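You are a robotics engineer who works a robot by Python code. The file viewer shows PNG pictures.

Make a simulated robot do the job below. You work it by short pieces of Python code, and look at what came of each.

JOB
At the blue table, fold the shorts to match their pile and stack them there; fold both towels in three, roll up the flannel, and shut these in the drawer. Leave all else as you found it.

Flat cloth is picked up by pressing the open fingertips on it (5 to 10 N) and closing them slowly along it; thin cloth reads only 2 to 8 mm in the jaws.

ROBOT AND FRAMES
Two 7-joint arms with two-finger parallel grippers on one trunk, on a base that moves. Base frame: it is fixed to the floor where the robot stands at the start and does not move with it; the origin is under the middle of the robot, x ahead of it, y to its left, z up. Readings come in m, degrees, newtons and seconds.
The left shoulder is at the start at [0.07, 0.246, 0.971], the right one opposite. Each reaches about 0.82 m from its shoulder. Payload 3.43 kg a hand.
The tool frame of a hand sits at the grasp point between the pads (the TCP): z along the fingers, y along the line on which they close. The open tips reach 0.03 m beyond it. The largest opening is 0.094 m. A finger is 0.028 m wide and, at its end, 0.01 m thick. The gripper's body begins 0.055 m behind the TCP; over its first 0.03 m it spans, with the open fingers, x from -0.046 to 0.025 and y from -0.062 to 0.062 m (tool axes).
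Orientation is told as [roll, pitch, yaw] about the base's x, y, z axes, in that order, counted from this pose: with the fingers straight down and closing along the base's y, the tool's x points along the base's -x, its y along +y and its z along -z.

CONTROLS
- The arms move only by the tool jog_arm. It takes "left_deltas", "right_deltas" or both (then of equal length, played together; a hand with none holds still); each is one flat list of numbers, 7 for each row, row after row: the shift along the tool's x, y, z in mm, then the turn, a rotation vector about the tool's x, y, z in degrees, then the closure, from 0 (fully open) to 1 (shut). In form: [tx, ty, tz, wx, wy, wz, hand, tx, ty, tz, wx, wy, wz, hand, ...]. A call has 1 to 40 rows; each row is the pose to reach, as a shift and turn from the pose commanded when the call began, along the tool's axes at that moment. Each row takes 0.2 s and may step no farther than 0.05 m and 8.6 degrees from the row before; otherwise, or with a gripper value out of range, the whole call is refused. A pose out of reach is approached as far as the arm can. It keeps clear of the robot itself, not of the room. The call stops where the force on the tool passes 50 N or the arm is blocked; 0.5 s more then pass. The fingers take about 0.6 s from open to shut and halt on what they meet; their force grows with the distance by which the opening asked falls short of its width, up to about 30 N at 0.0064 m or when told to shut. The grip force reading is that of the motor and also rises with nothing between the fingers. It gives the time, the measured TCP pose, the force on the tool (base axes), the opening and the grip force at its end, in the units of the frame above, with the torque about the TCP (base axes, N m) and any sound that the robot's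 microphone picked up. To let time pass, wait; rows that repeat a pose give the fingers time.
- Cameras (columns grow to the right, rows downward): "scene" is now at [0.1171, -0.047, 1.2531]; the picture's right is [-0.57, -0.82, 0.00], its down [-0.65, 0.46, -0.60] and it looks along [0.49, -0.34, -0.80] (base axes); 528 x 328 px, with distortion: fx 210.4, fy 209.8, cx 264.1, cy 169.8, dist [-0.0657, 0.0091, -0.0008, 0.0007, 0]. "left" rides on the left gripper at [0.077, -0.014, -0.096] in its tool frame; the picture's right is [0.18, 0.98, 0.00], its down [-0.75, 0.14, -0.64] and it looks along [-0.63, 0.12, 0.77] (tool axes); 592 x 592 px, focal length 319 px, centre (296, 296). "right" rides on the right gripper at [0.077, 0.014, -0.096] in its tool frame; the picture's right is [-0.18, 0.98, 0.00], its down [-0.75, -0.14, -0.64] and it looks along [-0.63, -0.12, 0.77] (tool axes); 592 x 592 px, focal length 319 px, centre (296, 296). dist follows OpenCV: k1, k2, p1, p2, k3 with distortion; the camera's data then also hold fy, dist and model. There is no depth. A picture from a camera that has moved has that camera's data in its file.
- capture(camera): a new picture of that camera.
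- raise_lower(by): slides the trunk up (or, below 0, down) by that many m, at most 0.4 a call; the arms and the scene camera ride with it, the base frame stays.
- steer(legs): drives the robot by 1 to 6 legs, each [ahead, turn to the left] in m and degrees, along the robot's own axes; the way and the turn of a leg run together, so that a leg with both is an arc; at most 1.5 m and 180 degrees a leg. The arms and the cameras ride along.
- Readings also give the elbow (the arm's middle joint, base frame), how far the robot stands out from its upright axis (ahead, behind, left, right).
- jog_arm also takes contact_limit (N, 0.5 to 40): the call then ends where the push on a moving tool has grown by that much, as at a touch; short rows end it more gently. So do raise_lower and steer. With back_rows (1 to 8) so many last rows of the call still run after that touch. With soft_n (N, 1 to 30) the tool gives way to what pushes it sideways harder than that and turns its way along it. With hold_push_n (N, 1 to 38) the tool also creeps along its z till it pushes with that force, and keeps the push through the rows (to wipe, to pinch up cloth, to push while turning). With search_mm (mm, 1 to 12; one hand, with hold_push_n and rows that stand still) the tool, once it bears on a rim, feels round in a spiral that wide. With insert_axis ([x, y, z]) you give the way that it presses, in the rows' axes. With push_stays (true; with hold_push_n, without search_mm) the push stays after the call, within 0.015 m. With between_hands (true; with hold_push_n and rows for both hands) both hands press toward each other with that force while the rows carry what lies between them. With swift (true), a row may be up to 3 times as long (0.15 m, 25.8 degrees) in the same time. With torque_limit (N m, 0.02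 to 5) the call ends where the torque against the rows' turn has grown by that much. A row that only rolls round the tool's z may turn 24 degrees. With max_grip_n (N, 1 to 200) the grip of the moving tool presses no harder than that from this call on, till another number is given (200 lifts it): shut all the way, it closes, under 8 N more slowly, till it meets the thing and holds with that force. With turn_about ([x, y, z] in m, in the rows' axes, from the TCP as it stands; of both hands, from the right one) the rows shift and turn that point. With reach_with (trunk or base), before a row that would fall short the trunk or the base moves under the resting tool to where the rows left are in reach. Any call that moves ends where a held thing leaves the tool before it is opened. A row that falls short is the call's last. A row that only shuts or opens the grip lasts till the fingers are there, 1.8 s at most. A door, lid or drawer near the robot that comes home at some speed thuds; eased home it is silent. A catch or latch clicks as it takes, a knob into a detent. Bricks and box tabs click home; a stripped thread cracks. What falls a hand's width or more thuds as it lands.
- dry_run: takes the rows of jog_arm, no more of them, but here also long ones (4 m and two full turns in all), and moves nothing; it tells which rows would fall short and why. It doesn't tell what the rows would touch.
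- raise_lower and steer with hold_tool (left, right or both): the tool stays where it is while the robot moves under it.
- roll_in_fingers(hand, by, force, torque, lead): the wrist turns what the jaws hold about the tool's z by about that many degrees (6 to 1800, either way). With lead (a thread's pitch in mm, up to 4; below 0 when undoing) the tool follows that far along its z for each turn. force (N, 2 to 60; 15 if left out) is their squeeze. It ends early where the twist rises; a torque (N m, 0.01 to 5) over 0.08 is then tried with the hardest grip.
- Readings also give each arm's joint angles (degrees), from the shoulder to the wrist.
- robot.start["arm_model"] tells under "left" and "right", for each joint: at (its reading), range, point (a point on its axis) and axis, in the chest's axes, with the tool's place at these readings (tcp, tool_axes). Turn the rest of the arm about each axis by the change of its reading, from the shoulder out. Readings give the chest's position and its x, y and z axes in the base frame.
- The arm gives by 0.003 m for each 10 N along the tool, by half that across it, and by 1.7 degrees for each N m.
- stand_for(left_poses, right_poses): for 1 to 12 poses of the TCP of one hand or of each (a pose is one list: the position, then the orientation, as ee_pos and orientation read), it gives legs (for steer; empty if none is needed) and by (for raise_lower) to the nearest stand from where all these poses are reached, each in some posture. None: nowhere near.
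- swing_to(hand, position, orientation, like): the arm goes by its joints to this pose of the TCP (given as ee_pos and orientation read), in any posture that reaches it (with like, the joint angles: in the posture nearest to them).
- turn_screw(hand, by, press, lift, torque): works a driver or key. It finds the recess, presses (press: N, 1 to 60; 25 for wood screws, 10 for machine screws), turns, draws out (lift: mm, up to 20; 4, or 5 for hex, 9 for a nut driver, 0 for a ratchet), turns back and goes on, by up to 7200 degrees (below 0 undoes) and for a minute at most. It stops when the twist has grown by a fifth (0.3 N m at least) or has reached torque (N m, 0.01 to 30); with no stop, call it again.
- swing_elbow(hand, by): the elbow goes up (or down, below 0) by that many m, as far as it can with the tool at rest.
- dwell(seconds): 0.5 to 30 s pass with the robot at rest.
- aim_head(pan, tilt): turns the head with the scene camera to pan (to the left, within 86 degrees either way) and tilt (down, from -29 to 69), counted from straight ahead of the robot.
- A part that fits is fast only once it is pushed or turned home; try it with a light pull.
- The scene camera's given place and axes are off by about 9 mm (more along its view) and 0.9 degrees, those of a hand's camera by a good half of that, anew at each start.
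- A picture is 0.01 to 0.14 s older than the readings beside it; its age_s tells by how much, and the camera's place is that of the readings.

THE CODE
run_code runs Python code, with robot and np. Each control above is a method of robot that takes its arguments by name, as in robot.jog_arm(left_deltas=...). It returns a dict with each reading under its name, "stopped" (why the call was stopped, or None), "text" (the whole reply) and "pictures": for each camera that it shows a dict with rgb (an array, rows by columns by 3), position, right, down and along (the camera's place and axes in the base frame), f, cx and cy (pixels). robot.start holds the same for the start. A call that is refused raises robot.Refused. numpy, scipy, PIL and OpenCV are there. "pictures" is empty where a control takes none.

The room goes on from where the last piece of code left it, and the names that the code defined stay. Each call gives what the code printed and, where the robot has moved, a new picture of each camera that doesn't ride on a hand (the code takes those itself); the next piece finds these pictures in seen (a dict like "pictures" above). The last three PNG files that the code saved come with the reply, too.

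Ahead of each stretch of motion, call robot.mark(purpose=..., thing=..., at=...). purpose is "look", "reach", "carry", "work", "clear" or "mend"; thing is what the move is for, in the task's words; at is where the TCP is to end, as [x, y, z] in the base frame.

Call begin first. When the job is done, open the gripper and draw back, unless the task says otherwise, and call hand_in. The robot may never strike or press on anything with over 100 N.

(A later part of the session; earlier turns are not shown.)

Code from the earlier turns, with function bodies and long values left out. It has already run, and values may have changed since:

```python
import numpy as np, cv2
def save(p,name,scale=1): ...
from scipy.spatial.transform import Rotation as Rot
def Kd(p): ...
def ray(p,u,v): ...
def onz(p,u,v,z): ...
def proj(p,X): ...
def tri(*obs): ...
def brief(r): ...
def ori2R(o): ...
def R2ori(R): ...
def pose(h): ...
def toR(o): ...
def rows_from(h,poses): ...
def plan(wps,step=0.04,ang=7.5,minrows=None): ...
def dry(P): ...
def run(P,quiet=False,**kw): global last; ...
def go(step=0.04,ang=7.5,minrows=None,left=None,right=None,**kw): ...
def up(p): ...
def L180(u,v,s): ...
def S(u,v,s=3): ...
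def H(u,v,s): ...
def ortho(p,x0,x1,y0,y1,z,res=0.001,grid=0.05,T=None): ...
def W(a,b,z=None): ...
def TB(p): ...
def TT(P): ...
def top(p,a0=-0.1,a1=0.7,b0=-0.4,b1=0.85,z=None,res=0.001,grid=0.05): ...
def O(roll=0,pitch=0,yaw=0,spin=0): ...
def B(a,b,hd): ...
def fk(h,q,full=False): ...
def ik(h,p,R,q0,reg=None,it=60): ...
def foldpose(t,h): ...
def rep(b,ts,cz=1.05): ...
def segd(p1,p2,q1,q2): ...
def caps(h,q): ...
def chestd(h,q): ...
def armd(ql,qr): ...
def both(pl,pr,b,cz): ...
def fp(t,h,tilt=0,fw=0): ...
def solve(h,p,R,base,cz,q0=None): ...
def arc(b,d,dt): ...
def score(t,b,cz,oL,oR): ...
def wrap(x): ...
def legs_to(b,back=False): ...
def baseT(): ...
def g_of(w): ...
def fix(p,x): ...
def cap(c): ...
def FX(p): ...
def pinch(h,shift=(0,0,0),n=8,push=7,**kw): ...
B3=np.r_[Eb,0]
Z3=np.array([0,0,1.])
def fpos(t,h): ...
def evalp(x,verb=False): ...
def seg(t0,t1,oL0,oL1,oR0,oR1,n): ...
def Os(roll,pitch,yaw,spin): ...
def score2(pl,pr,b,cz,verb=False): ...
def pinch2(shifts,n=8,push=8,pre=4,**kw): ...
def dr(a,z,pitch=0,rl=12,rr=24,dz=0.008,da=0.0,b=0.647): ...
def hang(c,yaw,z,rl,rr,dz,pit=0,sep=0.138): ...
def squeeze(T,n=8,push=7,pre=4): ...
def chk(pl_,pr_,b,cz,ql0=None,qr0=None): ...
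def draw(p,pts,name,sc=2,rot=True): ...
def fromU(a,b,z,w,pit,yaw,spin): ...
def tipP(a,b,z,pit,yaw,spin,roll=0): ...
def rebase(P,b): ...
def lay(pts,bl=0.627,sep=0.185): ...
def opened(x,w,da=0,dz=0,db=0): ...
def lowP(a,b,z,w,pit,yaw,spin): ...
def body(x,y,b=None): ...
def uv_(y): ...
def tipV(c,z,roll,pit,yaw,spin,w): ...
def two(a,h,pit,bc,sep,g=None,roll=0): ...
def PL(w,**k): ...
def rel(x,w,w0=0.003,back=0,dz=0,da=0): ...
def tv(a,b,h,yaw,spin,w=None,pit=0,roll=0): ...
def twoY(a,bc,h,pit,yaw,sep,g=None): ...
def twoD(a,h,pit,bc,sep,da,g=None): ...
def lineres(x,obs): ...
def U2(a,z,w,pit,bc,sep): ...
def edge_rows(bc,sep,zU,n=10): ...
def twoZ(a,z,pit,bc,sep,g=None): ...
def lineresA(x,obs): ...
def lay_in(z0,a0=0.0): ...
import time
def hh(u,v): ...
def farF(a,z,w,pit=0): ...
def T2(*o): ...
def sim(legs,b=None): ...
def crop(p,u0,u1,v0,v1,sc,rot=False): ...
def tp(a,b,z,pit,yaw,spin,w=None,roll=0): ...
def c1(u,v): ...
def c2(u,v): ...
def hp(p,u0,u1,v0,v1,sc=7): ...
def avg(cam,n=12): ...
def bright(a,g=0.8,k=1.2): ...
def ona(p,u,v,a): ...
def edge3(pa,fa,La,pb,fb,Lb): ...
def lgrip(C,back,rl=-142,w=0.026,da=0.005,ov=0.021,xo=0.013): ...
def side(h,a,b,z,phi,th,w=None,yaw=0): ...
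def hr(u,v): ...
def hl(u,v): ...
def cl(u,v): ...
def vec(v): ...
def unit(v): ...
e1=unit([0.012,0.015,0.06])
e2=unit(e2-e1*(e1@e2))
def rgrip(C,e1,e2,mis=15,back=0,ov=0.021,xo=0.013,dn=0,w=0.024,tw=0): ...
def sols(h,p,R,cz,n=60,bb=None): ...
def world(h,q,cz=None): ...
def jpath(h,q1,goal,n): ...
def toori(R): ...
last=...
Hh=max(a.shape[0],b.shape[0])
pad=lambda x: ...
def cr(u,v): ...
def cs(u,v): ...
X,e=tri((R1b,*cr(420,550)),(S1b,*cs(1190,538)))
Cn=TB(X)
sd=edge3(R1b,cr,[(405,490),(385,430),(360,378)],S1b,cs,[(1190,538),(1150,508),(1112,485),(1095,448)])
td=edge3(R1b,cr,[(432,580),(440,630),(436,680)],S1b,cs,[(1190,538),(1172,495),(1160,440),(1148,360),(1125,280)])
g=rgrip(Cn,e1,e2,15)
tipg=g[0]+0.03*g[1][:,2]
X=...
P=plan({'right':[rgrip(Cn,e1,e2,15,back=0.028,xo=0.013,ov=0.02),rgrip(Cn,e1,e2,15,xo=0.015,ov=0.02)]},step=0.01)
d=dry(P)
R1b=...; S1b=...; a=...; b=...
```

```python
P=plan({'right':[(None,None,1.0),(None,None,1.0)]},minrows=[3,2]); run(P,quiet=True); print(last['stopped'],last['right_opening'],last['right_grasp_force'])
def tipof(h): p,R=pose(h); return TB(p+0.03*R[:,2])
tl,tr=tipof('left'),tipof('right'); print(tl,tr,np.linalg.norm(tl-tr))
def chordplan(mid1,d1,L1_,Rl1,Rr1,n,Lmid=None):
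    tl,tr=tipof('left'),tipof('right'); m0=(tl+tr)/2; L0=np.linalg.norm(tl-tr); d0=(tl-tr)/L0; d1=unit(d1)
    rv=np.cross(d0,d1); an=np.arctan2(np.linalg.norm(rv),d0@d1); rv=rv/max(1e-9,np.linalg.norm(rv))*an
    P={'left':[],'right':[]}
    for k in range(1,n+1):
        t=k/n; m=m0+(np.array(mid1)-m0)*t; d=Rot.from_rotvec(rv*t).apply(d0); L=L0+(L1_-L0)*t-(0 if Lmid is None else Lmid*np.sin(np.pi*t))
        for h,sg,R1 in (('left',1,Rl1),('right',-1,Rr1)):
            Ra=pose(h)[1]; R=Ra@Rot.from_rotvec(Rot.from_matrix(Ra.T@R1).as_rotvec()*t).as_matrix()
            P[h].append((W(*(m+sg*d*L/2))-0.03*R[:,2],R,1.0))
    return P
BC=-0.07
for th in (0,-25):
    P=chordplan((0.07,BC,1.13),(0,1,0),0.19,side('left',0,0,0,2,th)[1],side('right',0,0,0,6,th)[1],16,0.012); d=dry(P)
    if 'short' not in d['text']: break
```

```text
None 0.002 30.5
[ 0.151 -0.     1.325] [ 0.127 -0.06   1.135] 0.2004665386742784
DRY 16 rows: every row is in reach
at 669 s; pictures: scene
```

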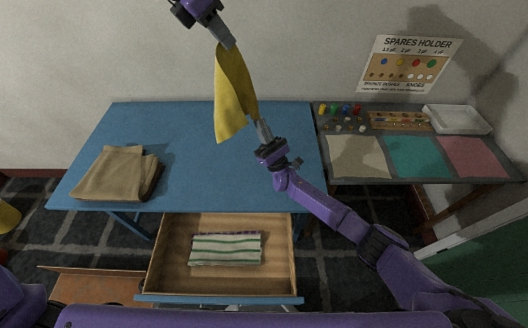

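```python
robot.mark(purpose='work',thing='flannel (spread it between the hands)',at=[float(x) for x in W(0.07,BC,1.13)])
run(P); time.sleep(2)
L1=cap('left'); S1b=cap('scene'); R1b=cap('right')
save(bright(np.hstack([up(L1),up(R1b)]),0.9,1.0),'h.png',1.4); save(bright(crop(S1b,170,360,80,220,7)),'s.png'); print(last['left_elbow'],last['right_elbow'])
```

```text
stopped None; time_s 673.1; 
left [0.563, -0.2901, 1.1315] [11.2, 87.9, 96.9] F [0.9, 3.3, 0.3] open 0.002 grip 29.5 q [104.9, 53.0, 52.1, 92.0, 42.4, -68.5, 79.8]
right [0.5447, -0.5393, 1.1341] [-1.4, 83.8, -95.9] F [2.1, -0.9, -0.1] open 0.002 grip 30.2 q [86.6, 57.0, 79.7, 91.6, 16.8, -64.2, 95.8]
base [0.0202, -0.3752, -4.9] chest [0.0232, -0.3732, 1.2482] out [0.58, 0.27, 0.54, 0.54] head [0.0, 55.0]
EXTRA ["left joints allow a turn about the tool's z of: [290.0, -100.0]", "right joints allow a turn about the tool's z of: [90.0, -300.0]"]
[0.323, 0.066, 1.28] [0.234, -0.866, 1.232]
at 674 s; pictures: scene, h.png, s.png
```

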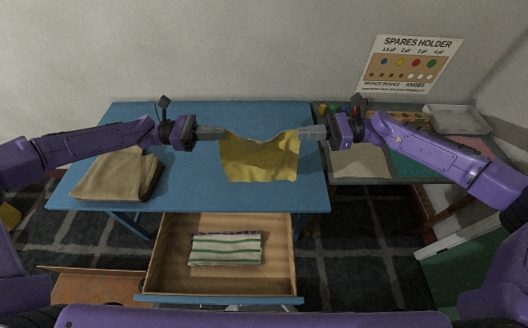

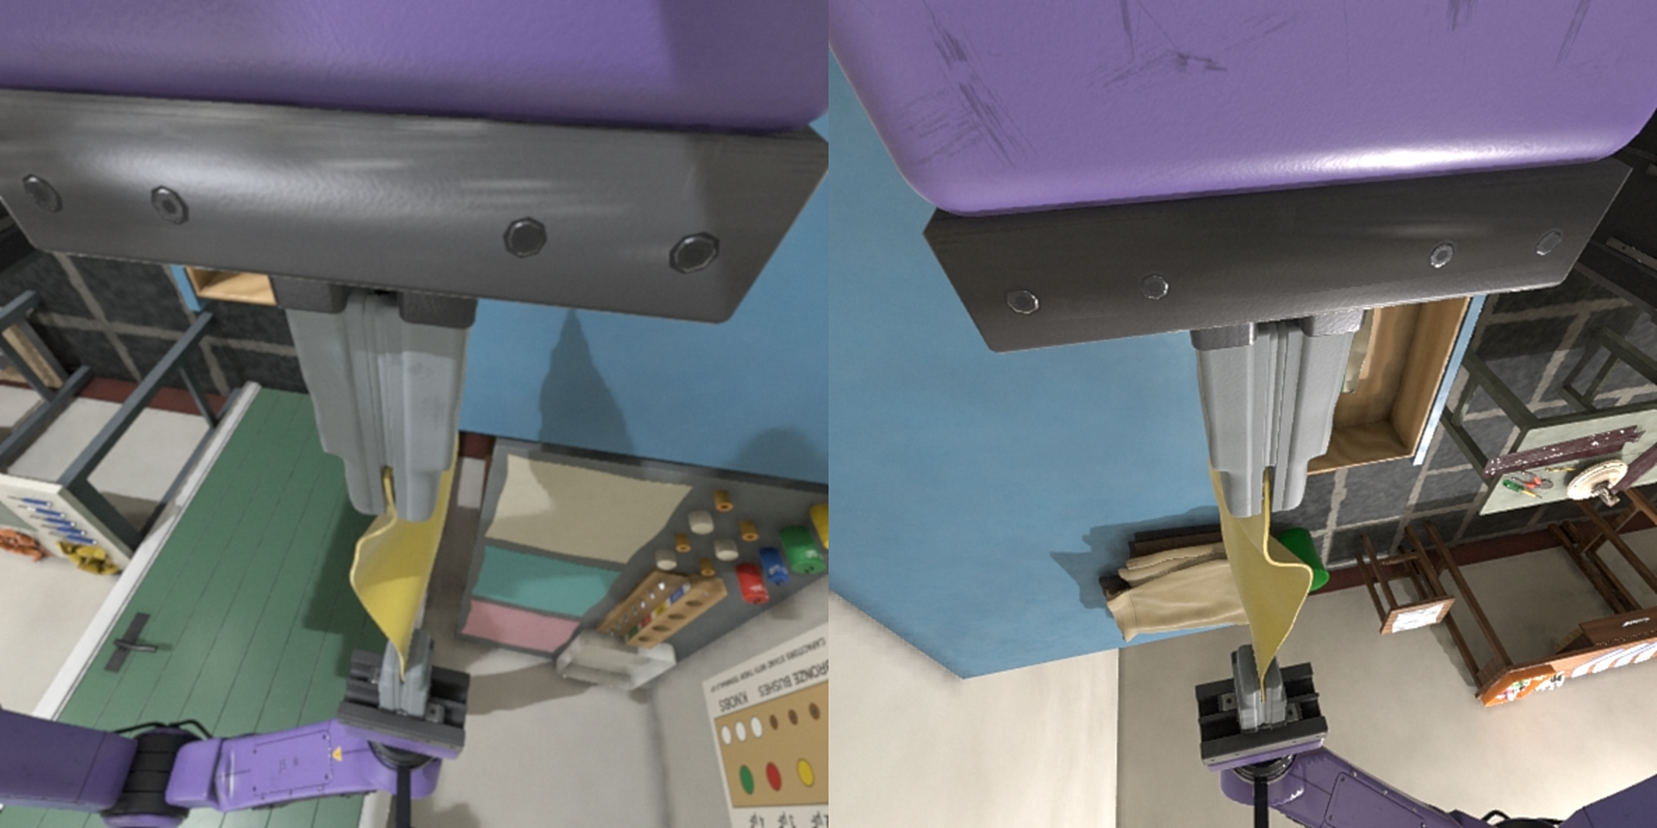

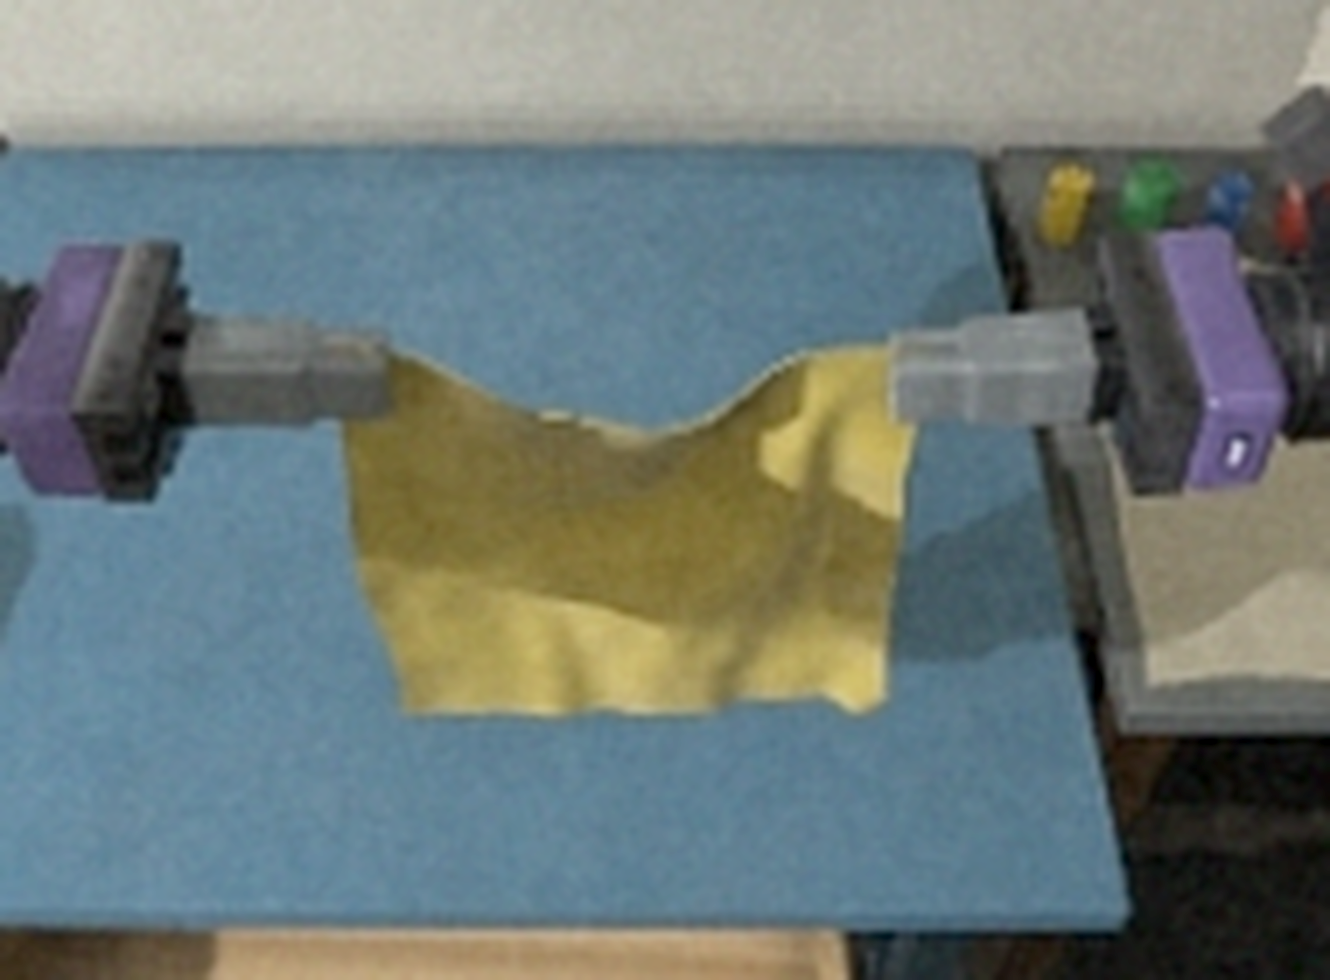

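```python
def cs(u,v): return S(u+170*7,v+80*7,7)
top_s=[(390,347),(440,372),(500,405),(560,418),(640,432),(700,420),(760,378),(810,350),(890,343)]
E=edge3(S1b,cs,top_s[1:-1],L1,hl,[(393,512),(380,528),(358,542),(352,575),(362,600),(385,635),(402,668)]); print(E)
E2=edge3(S1b,cs,top_s[1:-1],R1b,hr,[(1268,515),(1266,550),(1275,562),(1300,563),(1310,575),(1303,610),(1280,650),(1264,690)]); print(E2)
print(tipof('left'),tipof('right'))
for uv in [(345,425),(405,712),(885,700),(915,425)]: print(ona(S1b,*cs(*uv),0.07),ona(S1b,*cs(*uv),0.085))
def both(a,z,th,L,phi=0,bc=None,w=0,phr=None):
    bc=BC if bc is None else bc
    return side('left',a,bc+L/2,z,phi,th,w),side('right',a,bc-L/2,z,phi if phr is None else phr,th,w)
for thE in (-280,-295,-310):
    P=PL([both(0.07,1.13,0,0.2)]+[both(0.07,1.13,t,0.2) for t in np.linspace(0,thE,37)[1:]],ang=9); print(thE); dry(P)
```

```text
[[ 0.054  0.004  1.148  0.   ]
 [ 0.05  -0.017  1.136  0.   ]
 [ 0.046 -0.04   1.133  0.   ]
 [ 0.042 -0.069  1.13   0.   ]
 [ 0.046 -0.092  1.132  0.   ]
 [ 0.06  -0.114  1.141  0.   ]
 [ 0.068 -0.132  1.148  0.   ]]
[[ 0.063  0.006  1.14   0.   ]
 [ 0.053 -0.017  1.133  0.   ]
 [ 0.047 -0.039  1.132  0.   ]
 [ 0.058 -0.069  1.113  0.   ]
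 [ 0.05  -0.092  1.129  0.   ]
 [ 0.065 -0.114  1.136  0.   ]
 [ 0.058 -0.131  1.157  0.   ]]
[0.069 0.025 1.13 ] [ 0.07  -0.165  1.131]
[0.07  0.049 1.104] [0.085 0.054 1.088]
[0.07  0.054 0.892] [0.085 0.059 0.868]
[ 0.07  -0.191  0.907] [ 0.085 -0.195  0.884]
[ 0.07  -0.178  1.106] [ 0.085 -0.181  1.091]
-280
DRY 37 rows: left hand would fall short: row 25, 26, 27, 28, 29, 30, 31, 32, 33 (row 25: joint 7 at its end (1 is at the shoulder); short by 0.001 m and 69.0 degrees; another posture of the arm reaches the last pose; with reach_with the robot looks for a place from which the rows are in reach)
right hand would fall short: row 25, 26, 27, 28, 29, 30, 31, 32, 33 (row 25: joint 7 at its end (1 is at the shoulder); short by 0.0 m and 72.0 degrees; another posture of the arm reaches the last pose; with reach_with the robot looks for a place from which the rows are in reach)
-295
DRY 37 rows: left hand would fall short: row 23, 24, 25, 26, 27, 28, 29, 30, 31 (row 23: joint 7 at its end (1 is at the shoulder); short by 0.001 m and 75.0 degrees; another posture of the arm reaches the last pose; with reach_with the robot looks for a place from which the rows are in reach)
right hand would fall short: row 23, 24, 25, 26, 27, 28, 29, 30, 31, 32 (row 23: joint 7 at its end (1 is at the shoulder); short by 0.002 m and 79.0 degrees; another posture of the arm reaches the last pose; with reach_with the robot looks for a place from which the rows are in reach)
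-310
DRY 37 rows: left hand would fall short: row 22, 23, 24, 25, 26, 27, 28, 29, 30 (row 22: joint 7 at its end (1 is at the shoulder); short by 0.001 m and 75.0 degrees; another posture of the arm reaches the last pose; with reach_with the robot looks for a place from which the rows are in reach)
right hand would fall short: row 22, 23, 24, 25, 26, 27, 28, 29, 30 (row 22: joint 7 at its end (1 is at the shoulder); short by 0.0 m and 78.0 degrees; another posture of the arm reaches the last pose; with reach_with the robot looks for a place from which the rows are in reach)
at 674 s; pictures: scene
```

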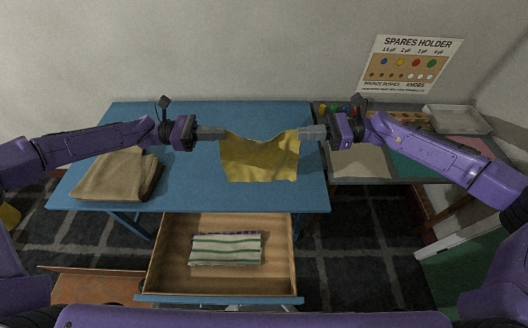

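```python
_rows_from0=rows_from
def rows_from(h,P):
    a=np.array(_rows_from0(h,P),float).reshape(-1,7); prev=np.zeros(3)
    for r_ in a:
        v=r_[3:6].copy(); n=np.linalg.norm(v)
        if n>1e-6:
            c=[v*(n+360*k)/n for k in (-2,-1,0,1)]; v=min(c,key=lambda x:np.linalg.norm(x-prev))
        r_[3:6]=v; prev=v
    return [float(x) for x in a.ravel()]
for thE in (-280,-295,-310):
    P=PL([both(0.07,1.13,0,0.202)]+[both(0.07,1.13,t,0.202) for t in np.linspace(0,thE,38)[1:]],ang=9); print(thE); dry(P)
```

```text
-280
DRY 38 rows: every row is in reach
-295
DRY 38 rows: every row is in reach
-310
DRY 38 rows: left hand would fall short: row 37, 38 (row 37: joint 3, 7 at its end (1 is at the shoulder); short by 0.002 m and 5.0 degrees; another posture of the arm reaches the last pose; with reach_with the robot looks for a place from which the rows are in reach)
right hand would fall short: row 37, 38 (row 37: joint 3, 7 at its end (1 is at the shoulder); short by 0.001 m and 4.0 degrees; another posture of the arm reaches the last pose; with reach_with the robot looks for a place from which the rows are in reach)
at 674 s; pictures: scene
```

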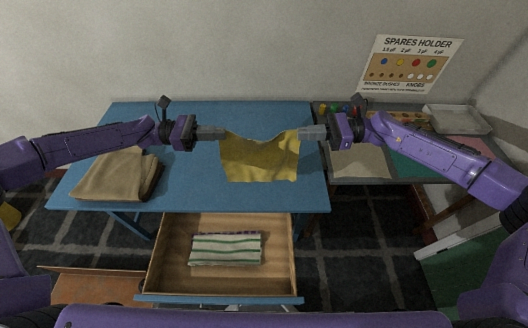

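```python
robot.mark(purpose='work',thing='flannel (roll it up)',at=[float(x) for x in W(0.07,BC,1.12)])
P=PL([both(0.07,1.13,0,0.202)]+[both(0.07,1.13-0.01*t/-150,t,0.202) for t in np.linspace(0,-150,19)[1:]],ang=9,minrows=[3]+[1]*18)
run(P); time.sleep(1)
def look3(sc=(170,360,80,220)):
    global L1,S1b,R1b
    L1=cap('left'); S1b=cap('scene'); R1b=cap('right')
    save(bright(np.hstack([crop(L1,130,460,190,560,2,True),crop(R1b,130,460,190,560,2,True)]),0.85,1.0),'h.png',1.2); save(bright(crop(S1b,*sc,7)),'s.png')
look3()
```

```text
stopped None; time_s 678.9; 
left [0.5643, -0.2847, 1.12] [-89.8, -60.4, -4.5] F [0.8, 3.2, 0.2] open 0.002 grip 29.2 q [82.5, 57.6, 79.1, 90.1, 25.5, -67.7, -62.2]
right [0.5451, -0.5458, 1.1197] [90.2, -59.9, -4.4] F [2.3, -1.0, -0.4] open 0.002 grip 30.2 q [57.5, 54.3, 112.8, 88.4, 4.0, -70.0, -46.2]
base [0.0202, -0.3752, -4.9] chest [0.0233, -0.3732, 1.2497] out [0.59, 0.27, 0.54, 0.54] head [0.0, 55.0]
EXTRA ["left joints allow a turn about the tool's z of: [140.0, -250.0]", "right joints allow a turn about the tool's z of: [240.0, -140.0]"]
at 679 s; pictures: scene, h.png, s.png
```

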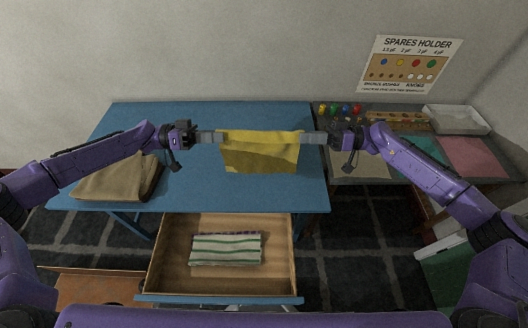

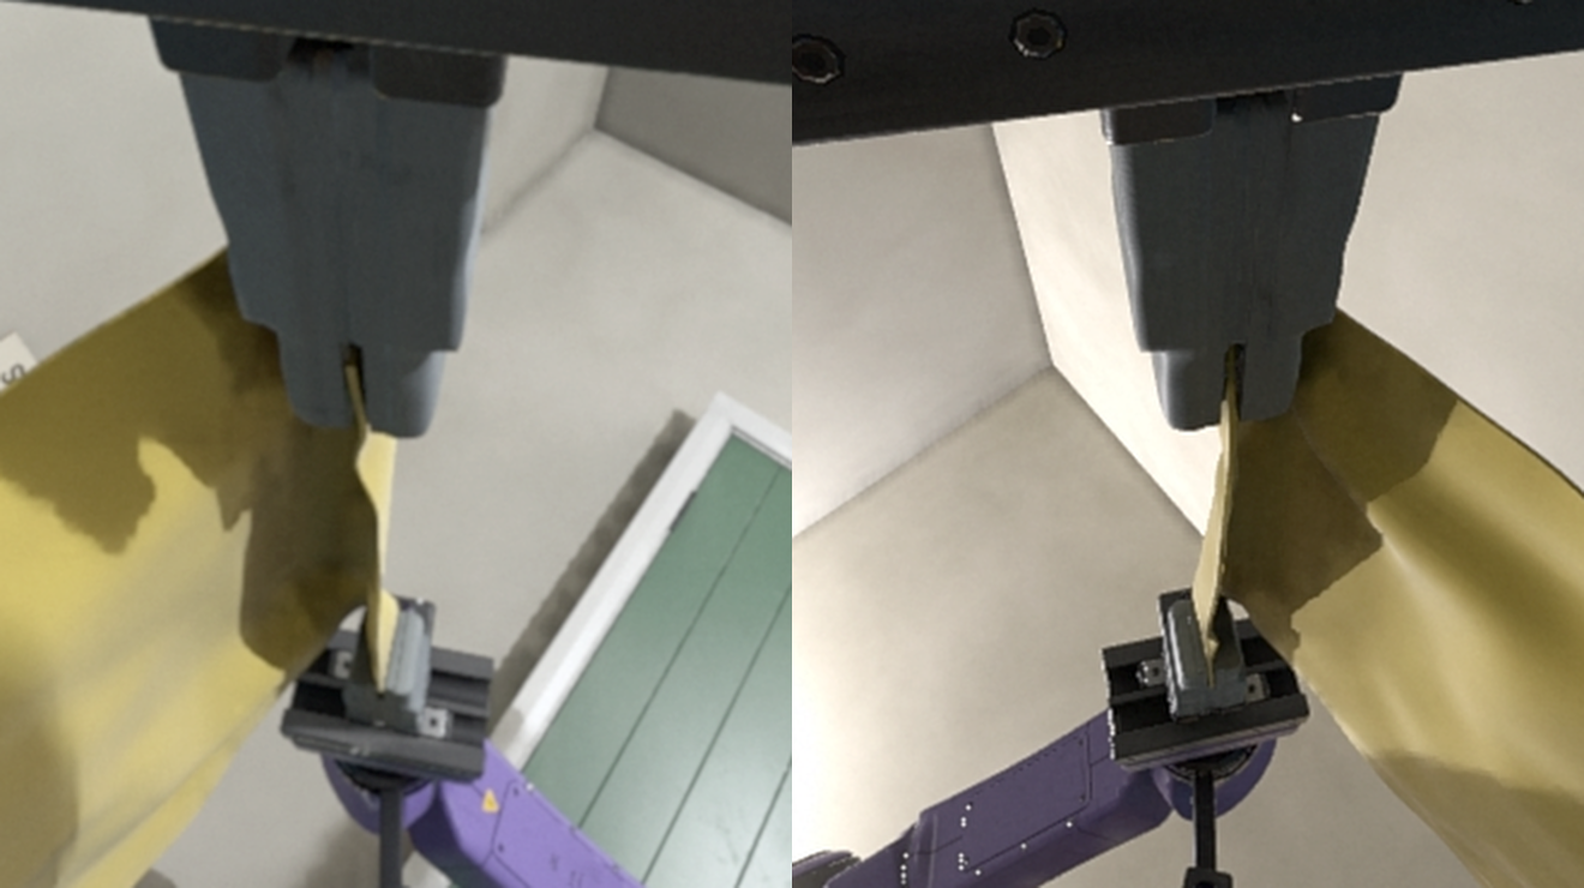

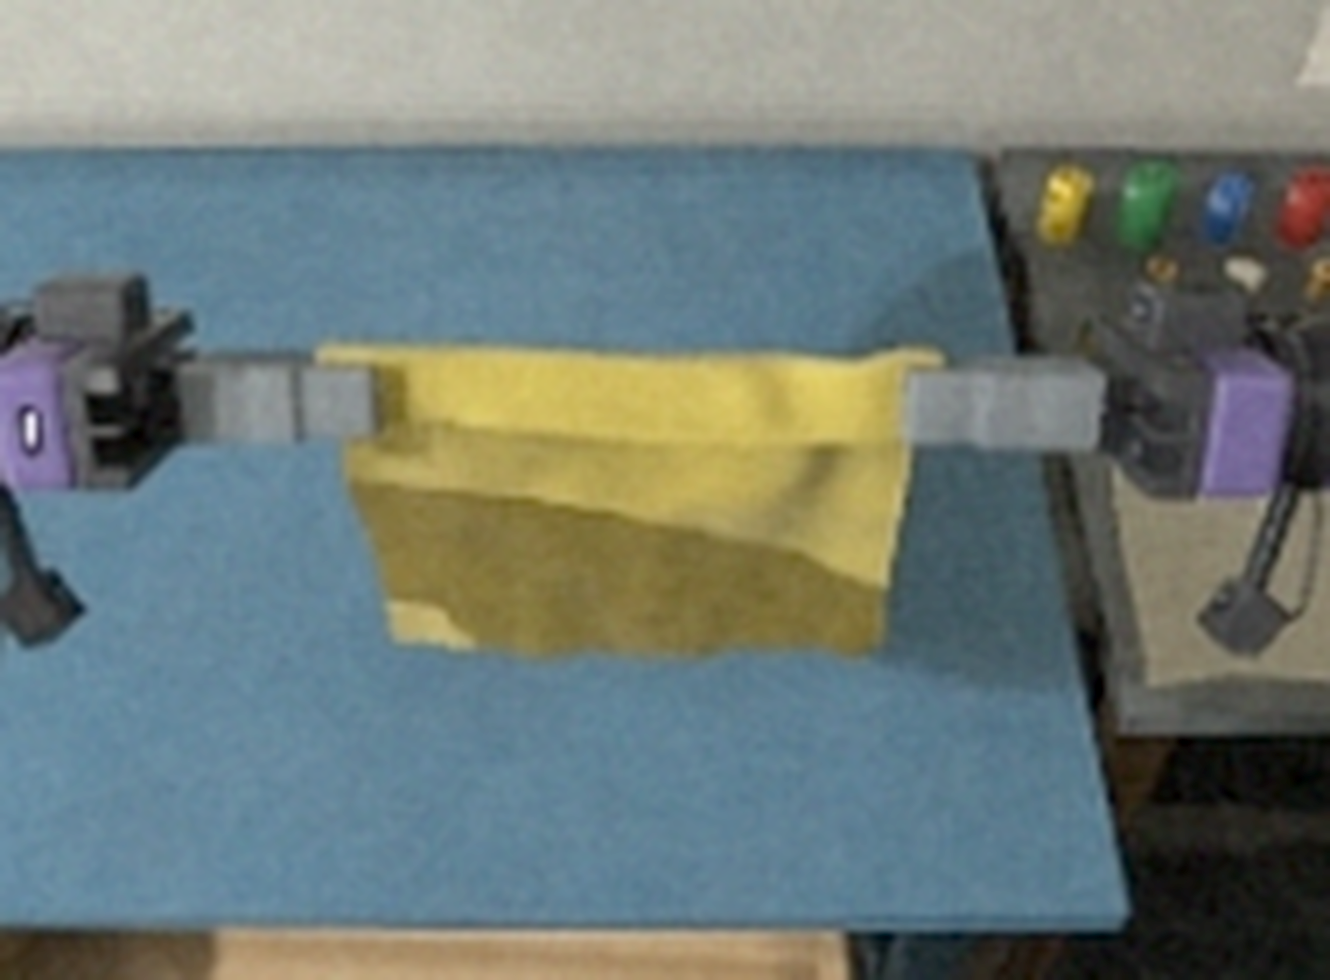

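```python
N=16
P=PL([both(0.07-0.045*k/N,1.12,-150-130*k/N,0.202) for k in range(1,N+1)],ang=9); d=dry(P)
if 'short' not in d['text']:
    run(P); time.sleep(1); print(last['left_elbow'],last['right_elbow'])
    look3((170,360,90,230))
```

```text
DRY 16 rows: every row is in reach
stopped None; time_s 683.6; 
left [0.5191, -0.2809, 1.1201] [90.1, 9.8, 175.4] F [0.6, 3.4, 0.0] open 0.002 grip 29.2 q [40.3, 59.8, 129.8, 101.5, -4.5, -66.2, -172.8]
right [0.4997, -0.5421, 1.1194] [-90.1, 10.1, 175.6] F [1.7, -1.1, 0.1] open 0.002 grip 30.3 q [38.2, 56.9, 133.4, 100.5, -7.8, -67.7, -170.0]
base [0.0202, -0.3752, -4.9] chest [0.0234, -0.3731, 1.2495] out [0.59, 0.27, 0.56, 0.56] head [0.0, 55.0]
EXTRA ["left joints allow a turn about the tool's z of: [10.0, -360.0]", "right joints allow a turn about the tool's z of: [360.0, -10.0]"]
[0.255, 0.094, 1.136] [0.177, -0.865, 1.124]
at 684 s; pictures: scene, h.png, s.png
```

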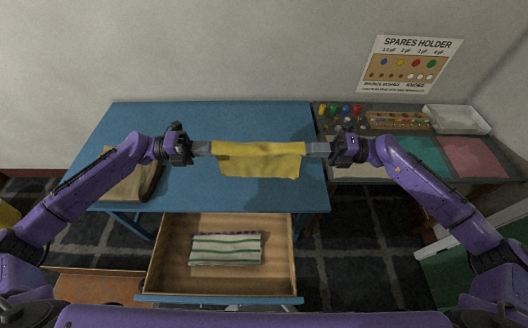

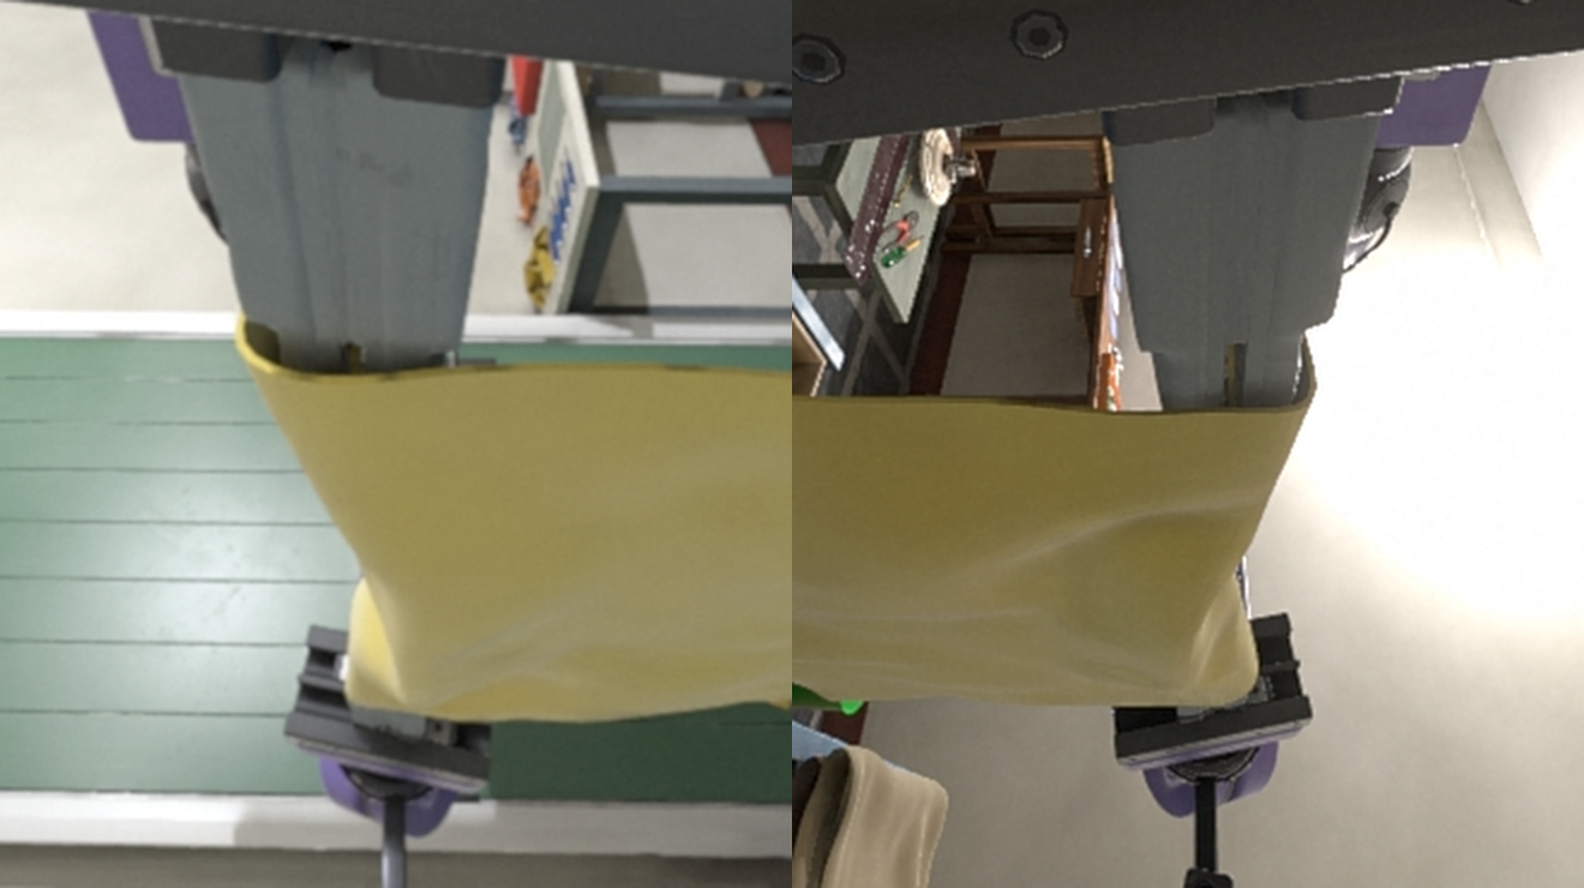

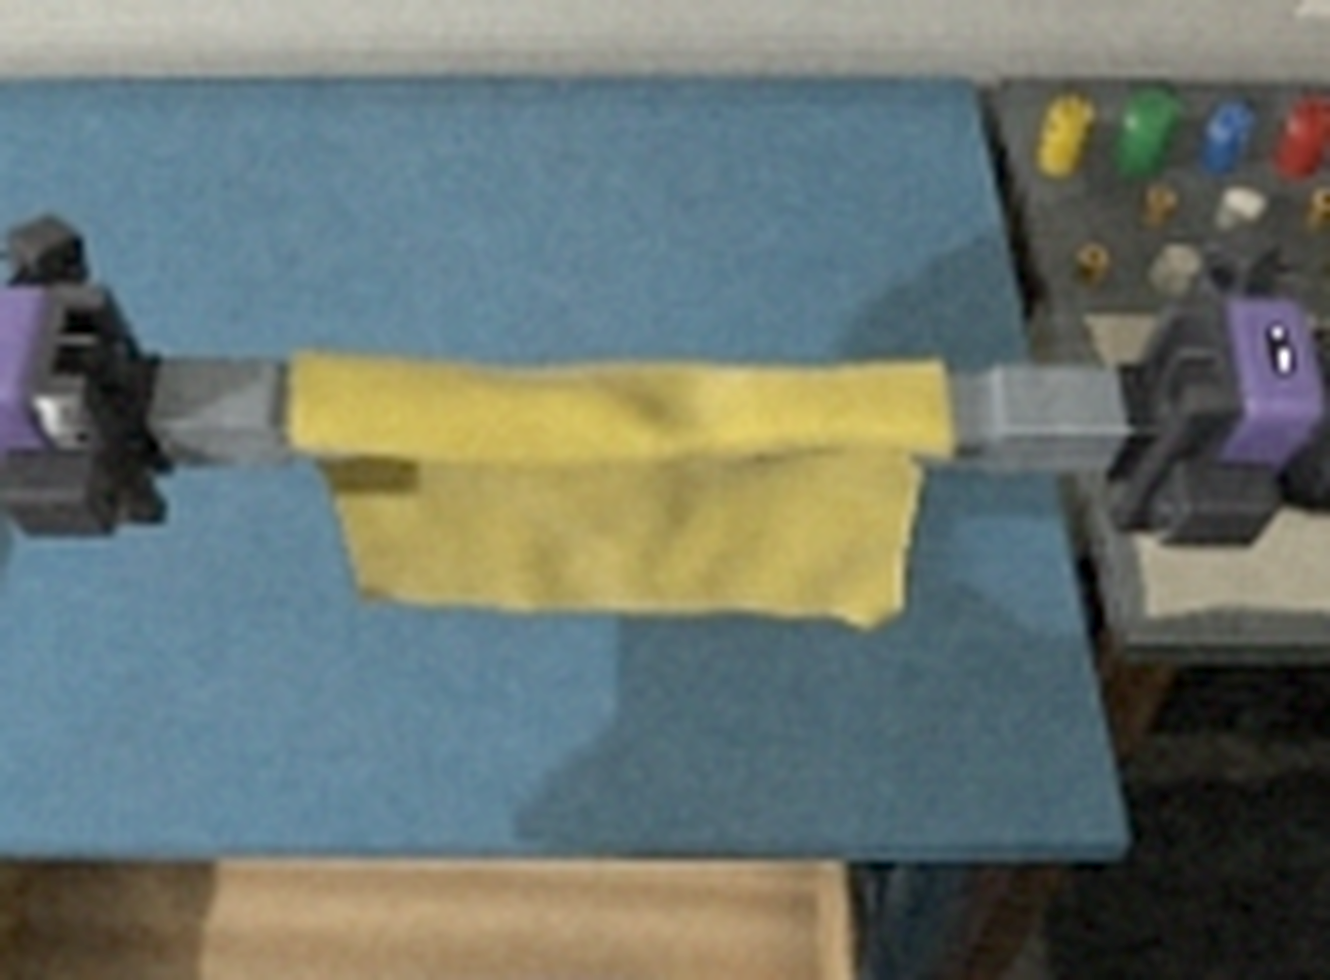

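```python
for uv in [(360,597),(905,605)]: print(ona(S1b,*S(uv[0]+170*7,uv[1]+90*7,7),0.042))
robot.mark(purpose='work',thing='flannel (roll it up)',at=[float(x) for x in W(0.14,BC,0.84)])
last=robot.raise_lower(by=-0.14); brief(last); print(tipof('left'),tipof('right'),last['left_elbow'],last['right_elbow'])
def setdown(th,aE=0.15,phi=28,zE=0.826):
    return [both(0.04,0.962,-280,0.202,2),both(0.075,0.925,(-280*2+th)/3,0.201,8),both(0.115,0.872,(-280+2*th)/3,0.198,18),both(aE,zE,th,0.194,phi)]
for th in (-280,-270,-260):
    P=PL(setdown(th),step=0.015,ang=5); print(th); dry(P)
```

```text
[0.042 0.06  0.975]
[ 0.042 -0.19   0.972]
stopped None; time_s 686.2; 
left [0.5192, -0.2809, 0.9815] [90.1, 9.8, 175.3] F [0.7, 3.2, 0.2] open 0.002 grip 29.3 q [40.2, 59.7, 130.3, 101.6, -4.8, -66.2, -172.2]
right [0.4993, -0.5419, 0.9804] [-90.1, 10.2, 175.6] F [2.7, -0.5, 0.3] open 0.002 grip 30.3 q [38.4, 57.1, 133.3, 100.6, -7.8, -67.5, -169.9]
base [0.0202, -0.3752, -4.9] chest [0.0231, -0.3731, 1.1085] out [0.59, 0.27, 0.56, 0.56] head [0.0, 55.0]
[0.024 0.031 0.982] [ 0.025 -0.171  0.98 ] [0.255, 0.094, 0.995] [0.177, -0.865, 0.984]
-280
DRY 15 rows: every row is in reach
-270
DRY 15 rows: every row is in reach
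-260
DRY 15 rows: every row is in reach
at 686 s; pictures: scene
```

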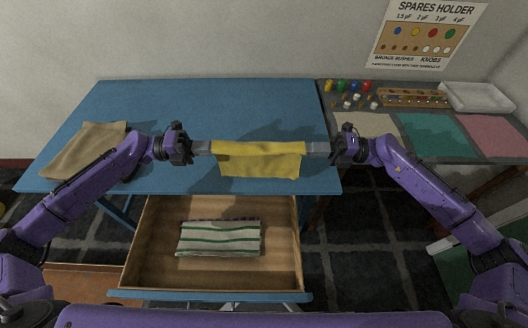

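```python
w=[both(0.027,0.958,-280,0.202,2),both(0.06,0.937,-280,0.202,6),both(0.10,0.897,-280,0.201,13),both(0.135,0.855,-280,0.198,22),both(0.158,0.828,-280,0.194,30)]
P=PL(w,step=0.014,ang=4); d=dry(P)
if 'short' not in d['text']:
    run(P); time.sleep(0.5); print(last['left_elbow'],last['right_elbow'])
    look3((190,340,110,210))
```

```text
DRY 16 rows: every row is in reach
stopped None; time_s 690.2; 
left [0.6513, -0.299, 0.8423] [59.7, 8.6, 170.6] F [0.5, 2.3, 0.7] open 0.002 grip 29.5 q [61.4, 33.6, 112.2, 57.4, -29.1, -79.8, -163.8]
right [0.6329, -0.5454, 0.8433] [-59.1, 8.7, -179.0] F [1.0, -0.5, 0.1] open 0.002 grip 30.1 q [61.4, 31.4, 113.8, 55.4, -30.7, -82.0, -162.9]
base [0.0202, -0.3752, -4.9] chest [0.0232, -0.3731, 1.1087] out [0.73, 0.27, 0.46, 0.45] head [0.0, 55.0]
EXTRA ["left joints allow a turn about the tool's z of: [10.0, -360.0]", "right joints allow a turn about the tool's z of: [360.0, -10.0]"]
[0.355, -0.016, 0.996] [0.296, -0.772, 0.994]
at 690 s; pictures: scene, h.png, s.png
```

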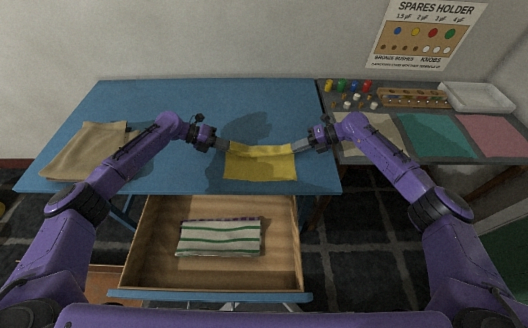

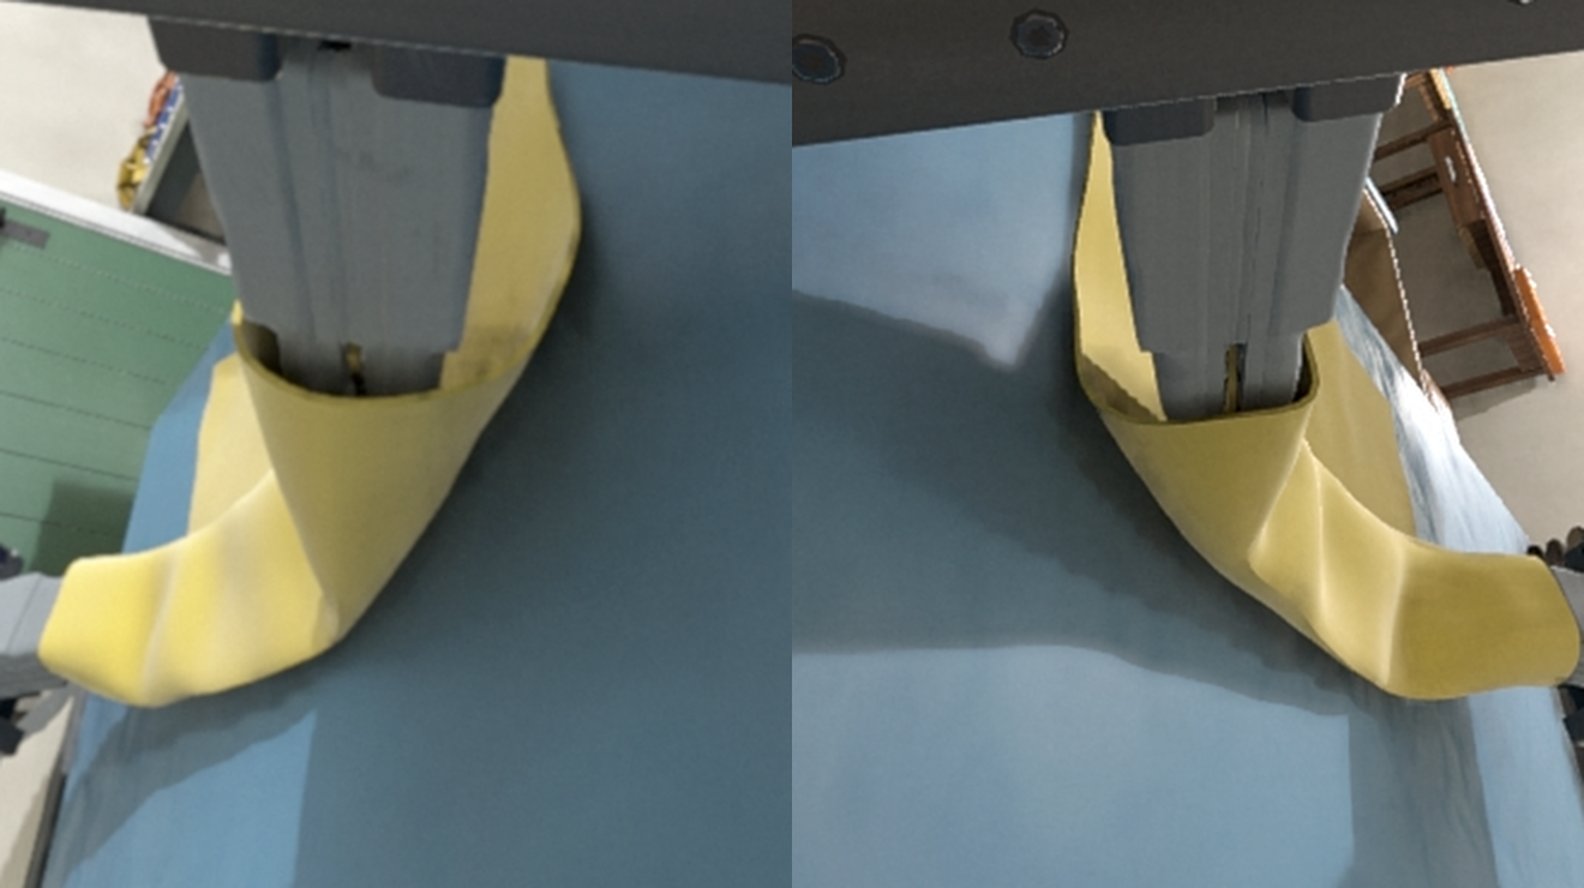

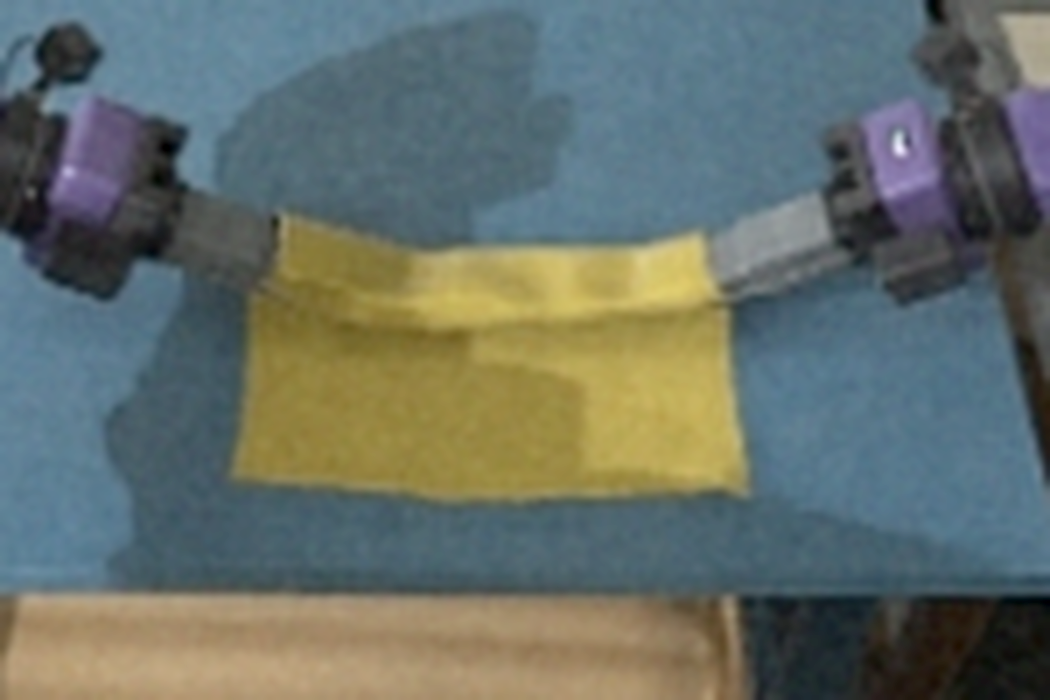

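```python
pR_,RR_=pose('right'); f=RR_[:,2]
out=lambda d,dz: pR_-B3*d+Z3*dz
P=plan({'right':[(out(0,-0.001),RR_,g_of(0.009)),(out(0.002,-0.001),RR_,g_of(0.009)),(out(0.018,0.003),RR_,None),(out(0.04,0.008),RR_,None)]},step=0.007,minrows=[2,2,1,1]); d=dry(P)
if 'short' not in d['text']:
    run(P); time.sleep(1); look3((190,340,110,210))
```

```text
DRY 11 rows: every row is in reach
stopped None; time_s 693.1; 
left [0.6514, -0.2988, 0.8422] [59.8, 8.6, 170.6] F [0.4, 2.2, 0.7] open 0.002 grip 28.9 q [61.4, 33.6, 112.2, 57.4, -29.0, -79.8, -163.8]
right [0.6291, -0.5849, 0.8504] [-59.1, 8.7, -179.0] F [1.8, -0.2, 0.4] open 0.0092 grip 0.0 q [60.9, 34.6, 116.4, 54.8, -28.7, -87.3, -162.5]
base [0.0202, -0.3752, -4.9] chest [0.0233, -0.3732, 1.1089] out [0.73, 0.27, 0.46, 0.46] head [0.0, 55.0]
EXTRA ["right joints allow a turn about the tool's z of: [360.0, -10.0]"]
at 693 s; pictures: scene, h.png, s.png
```

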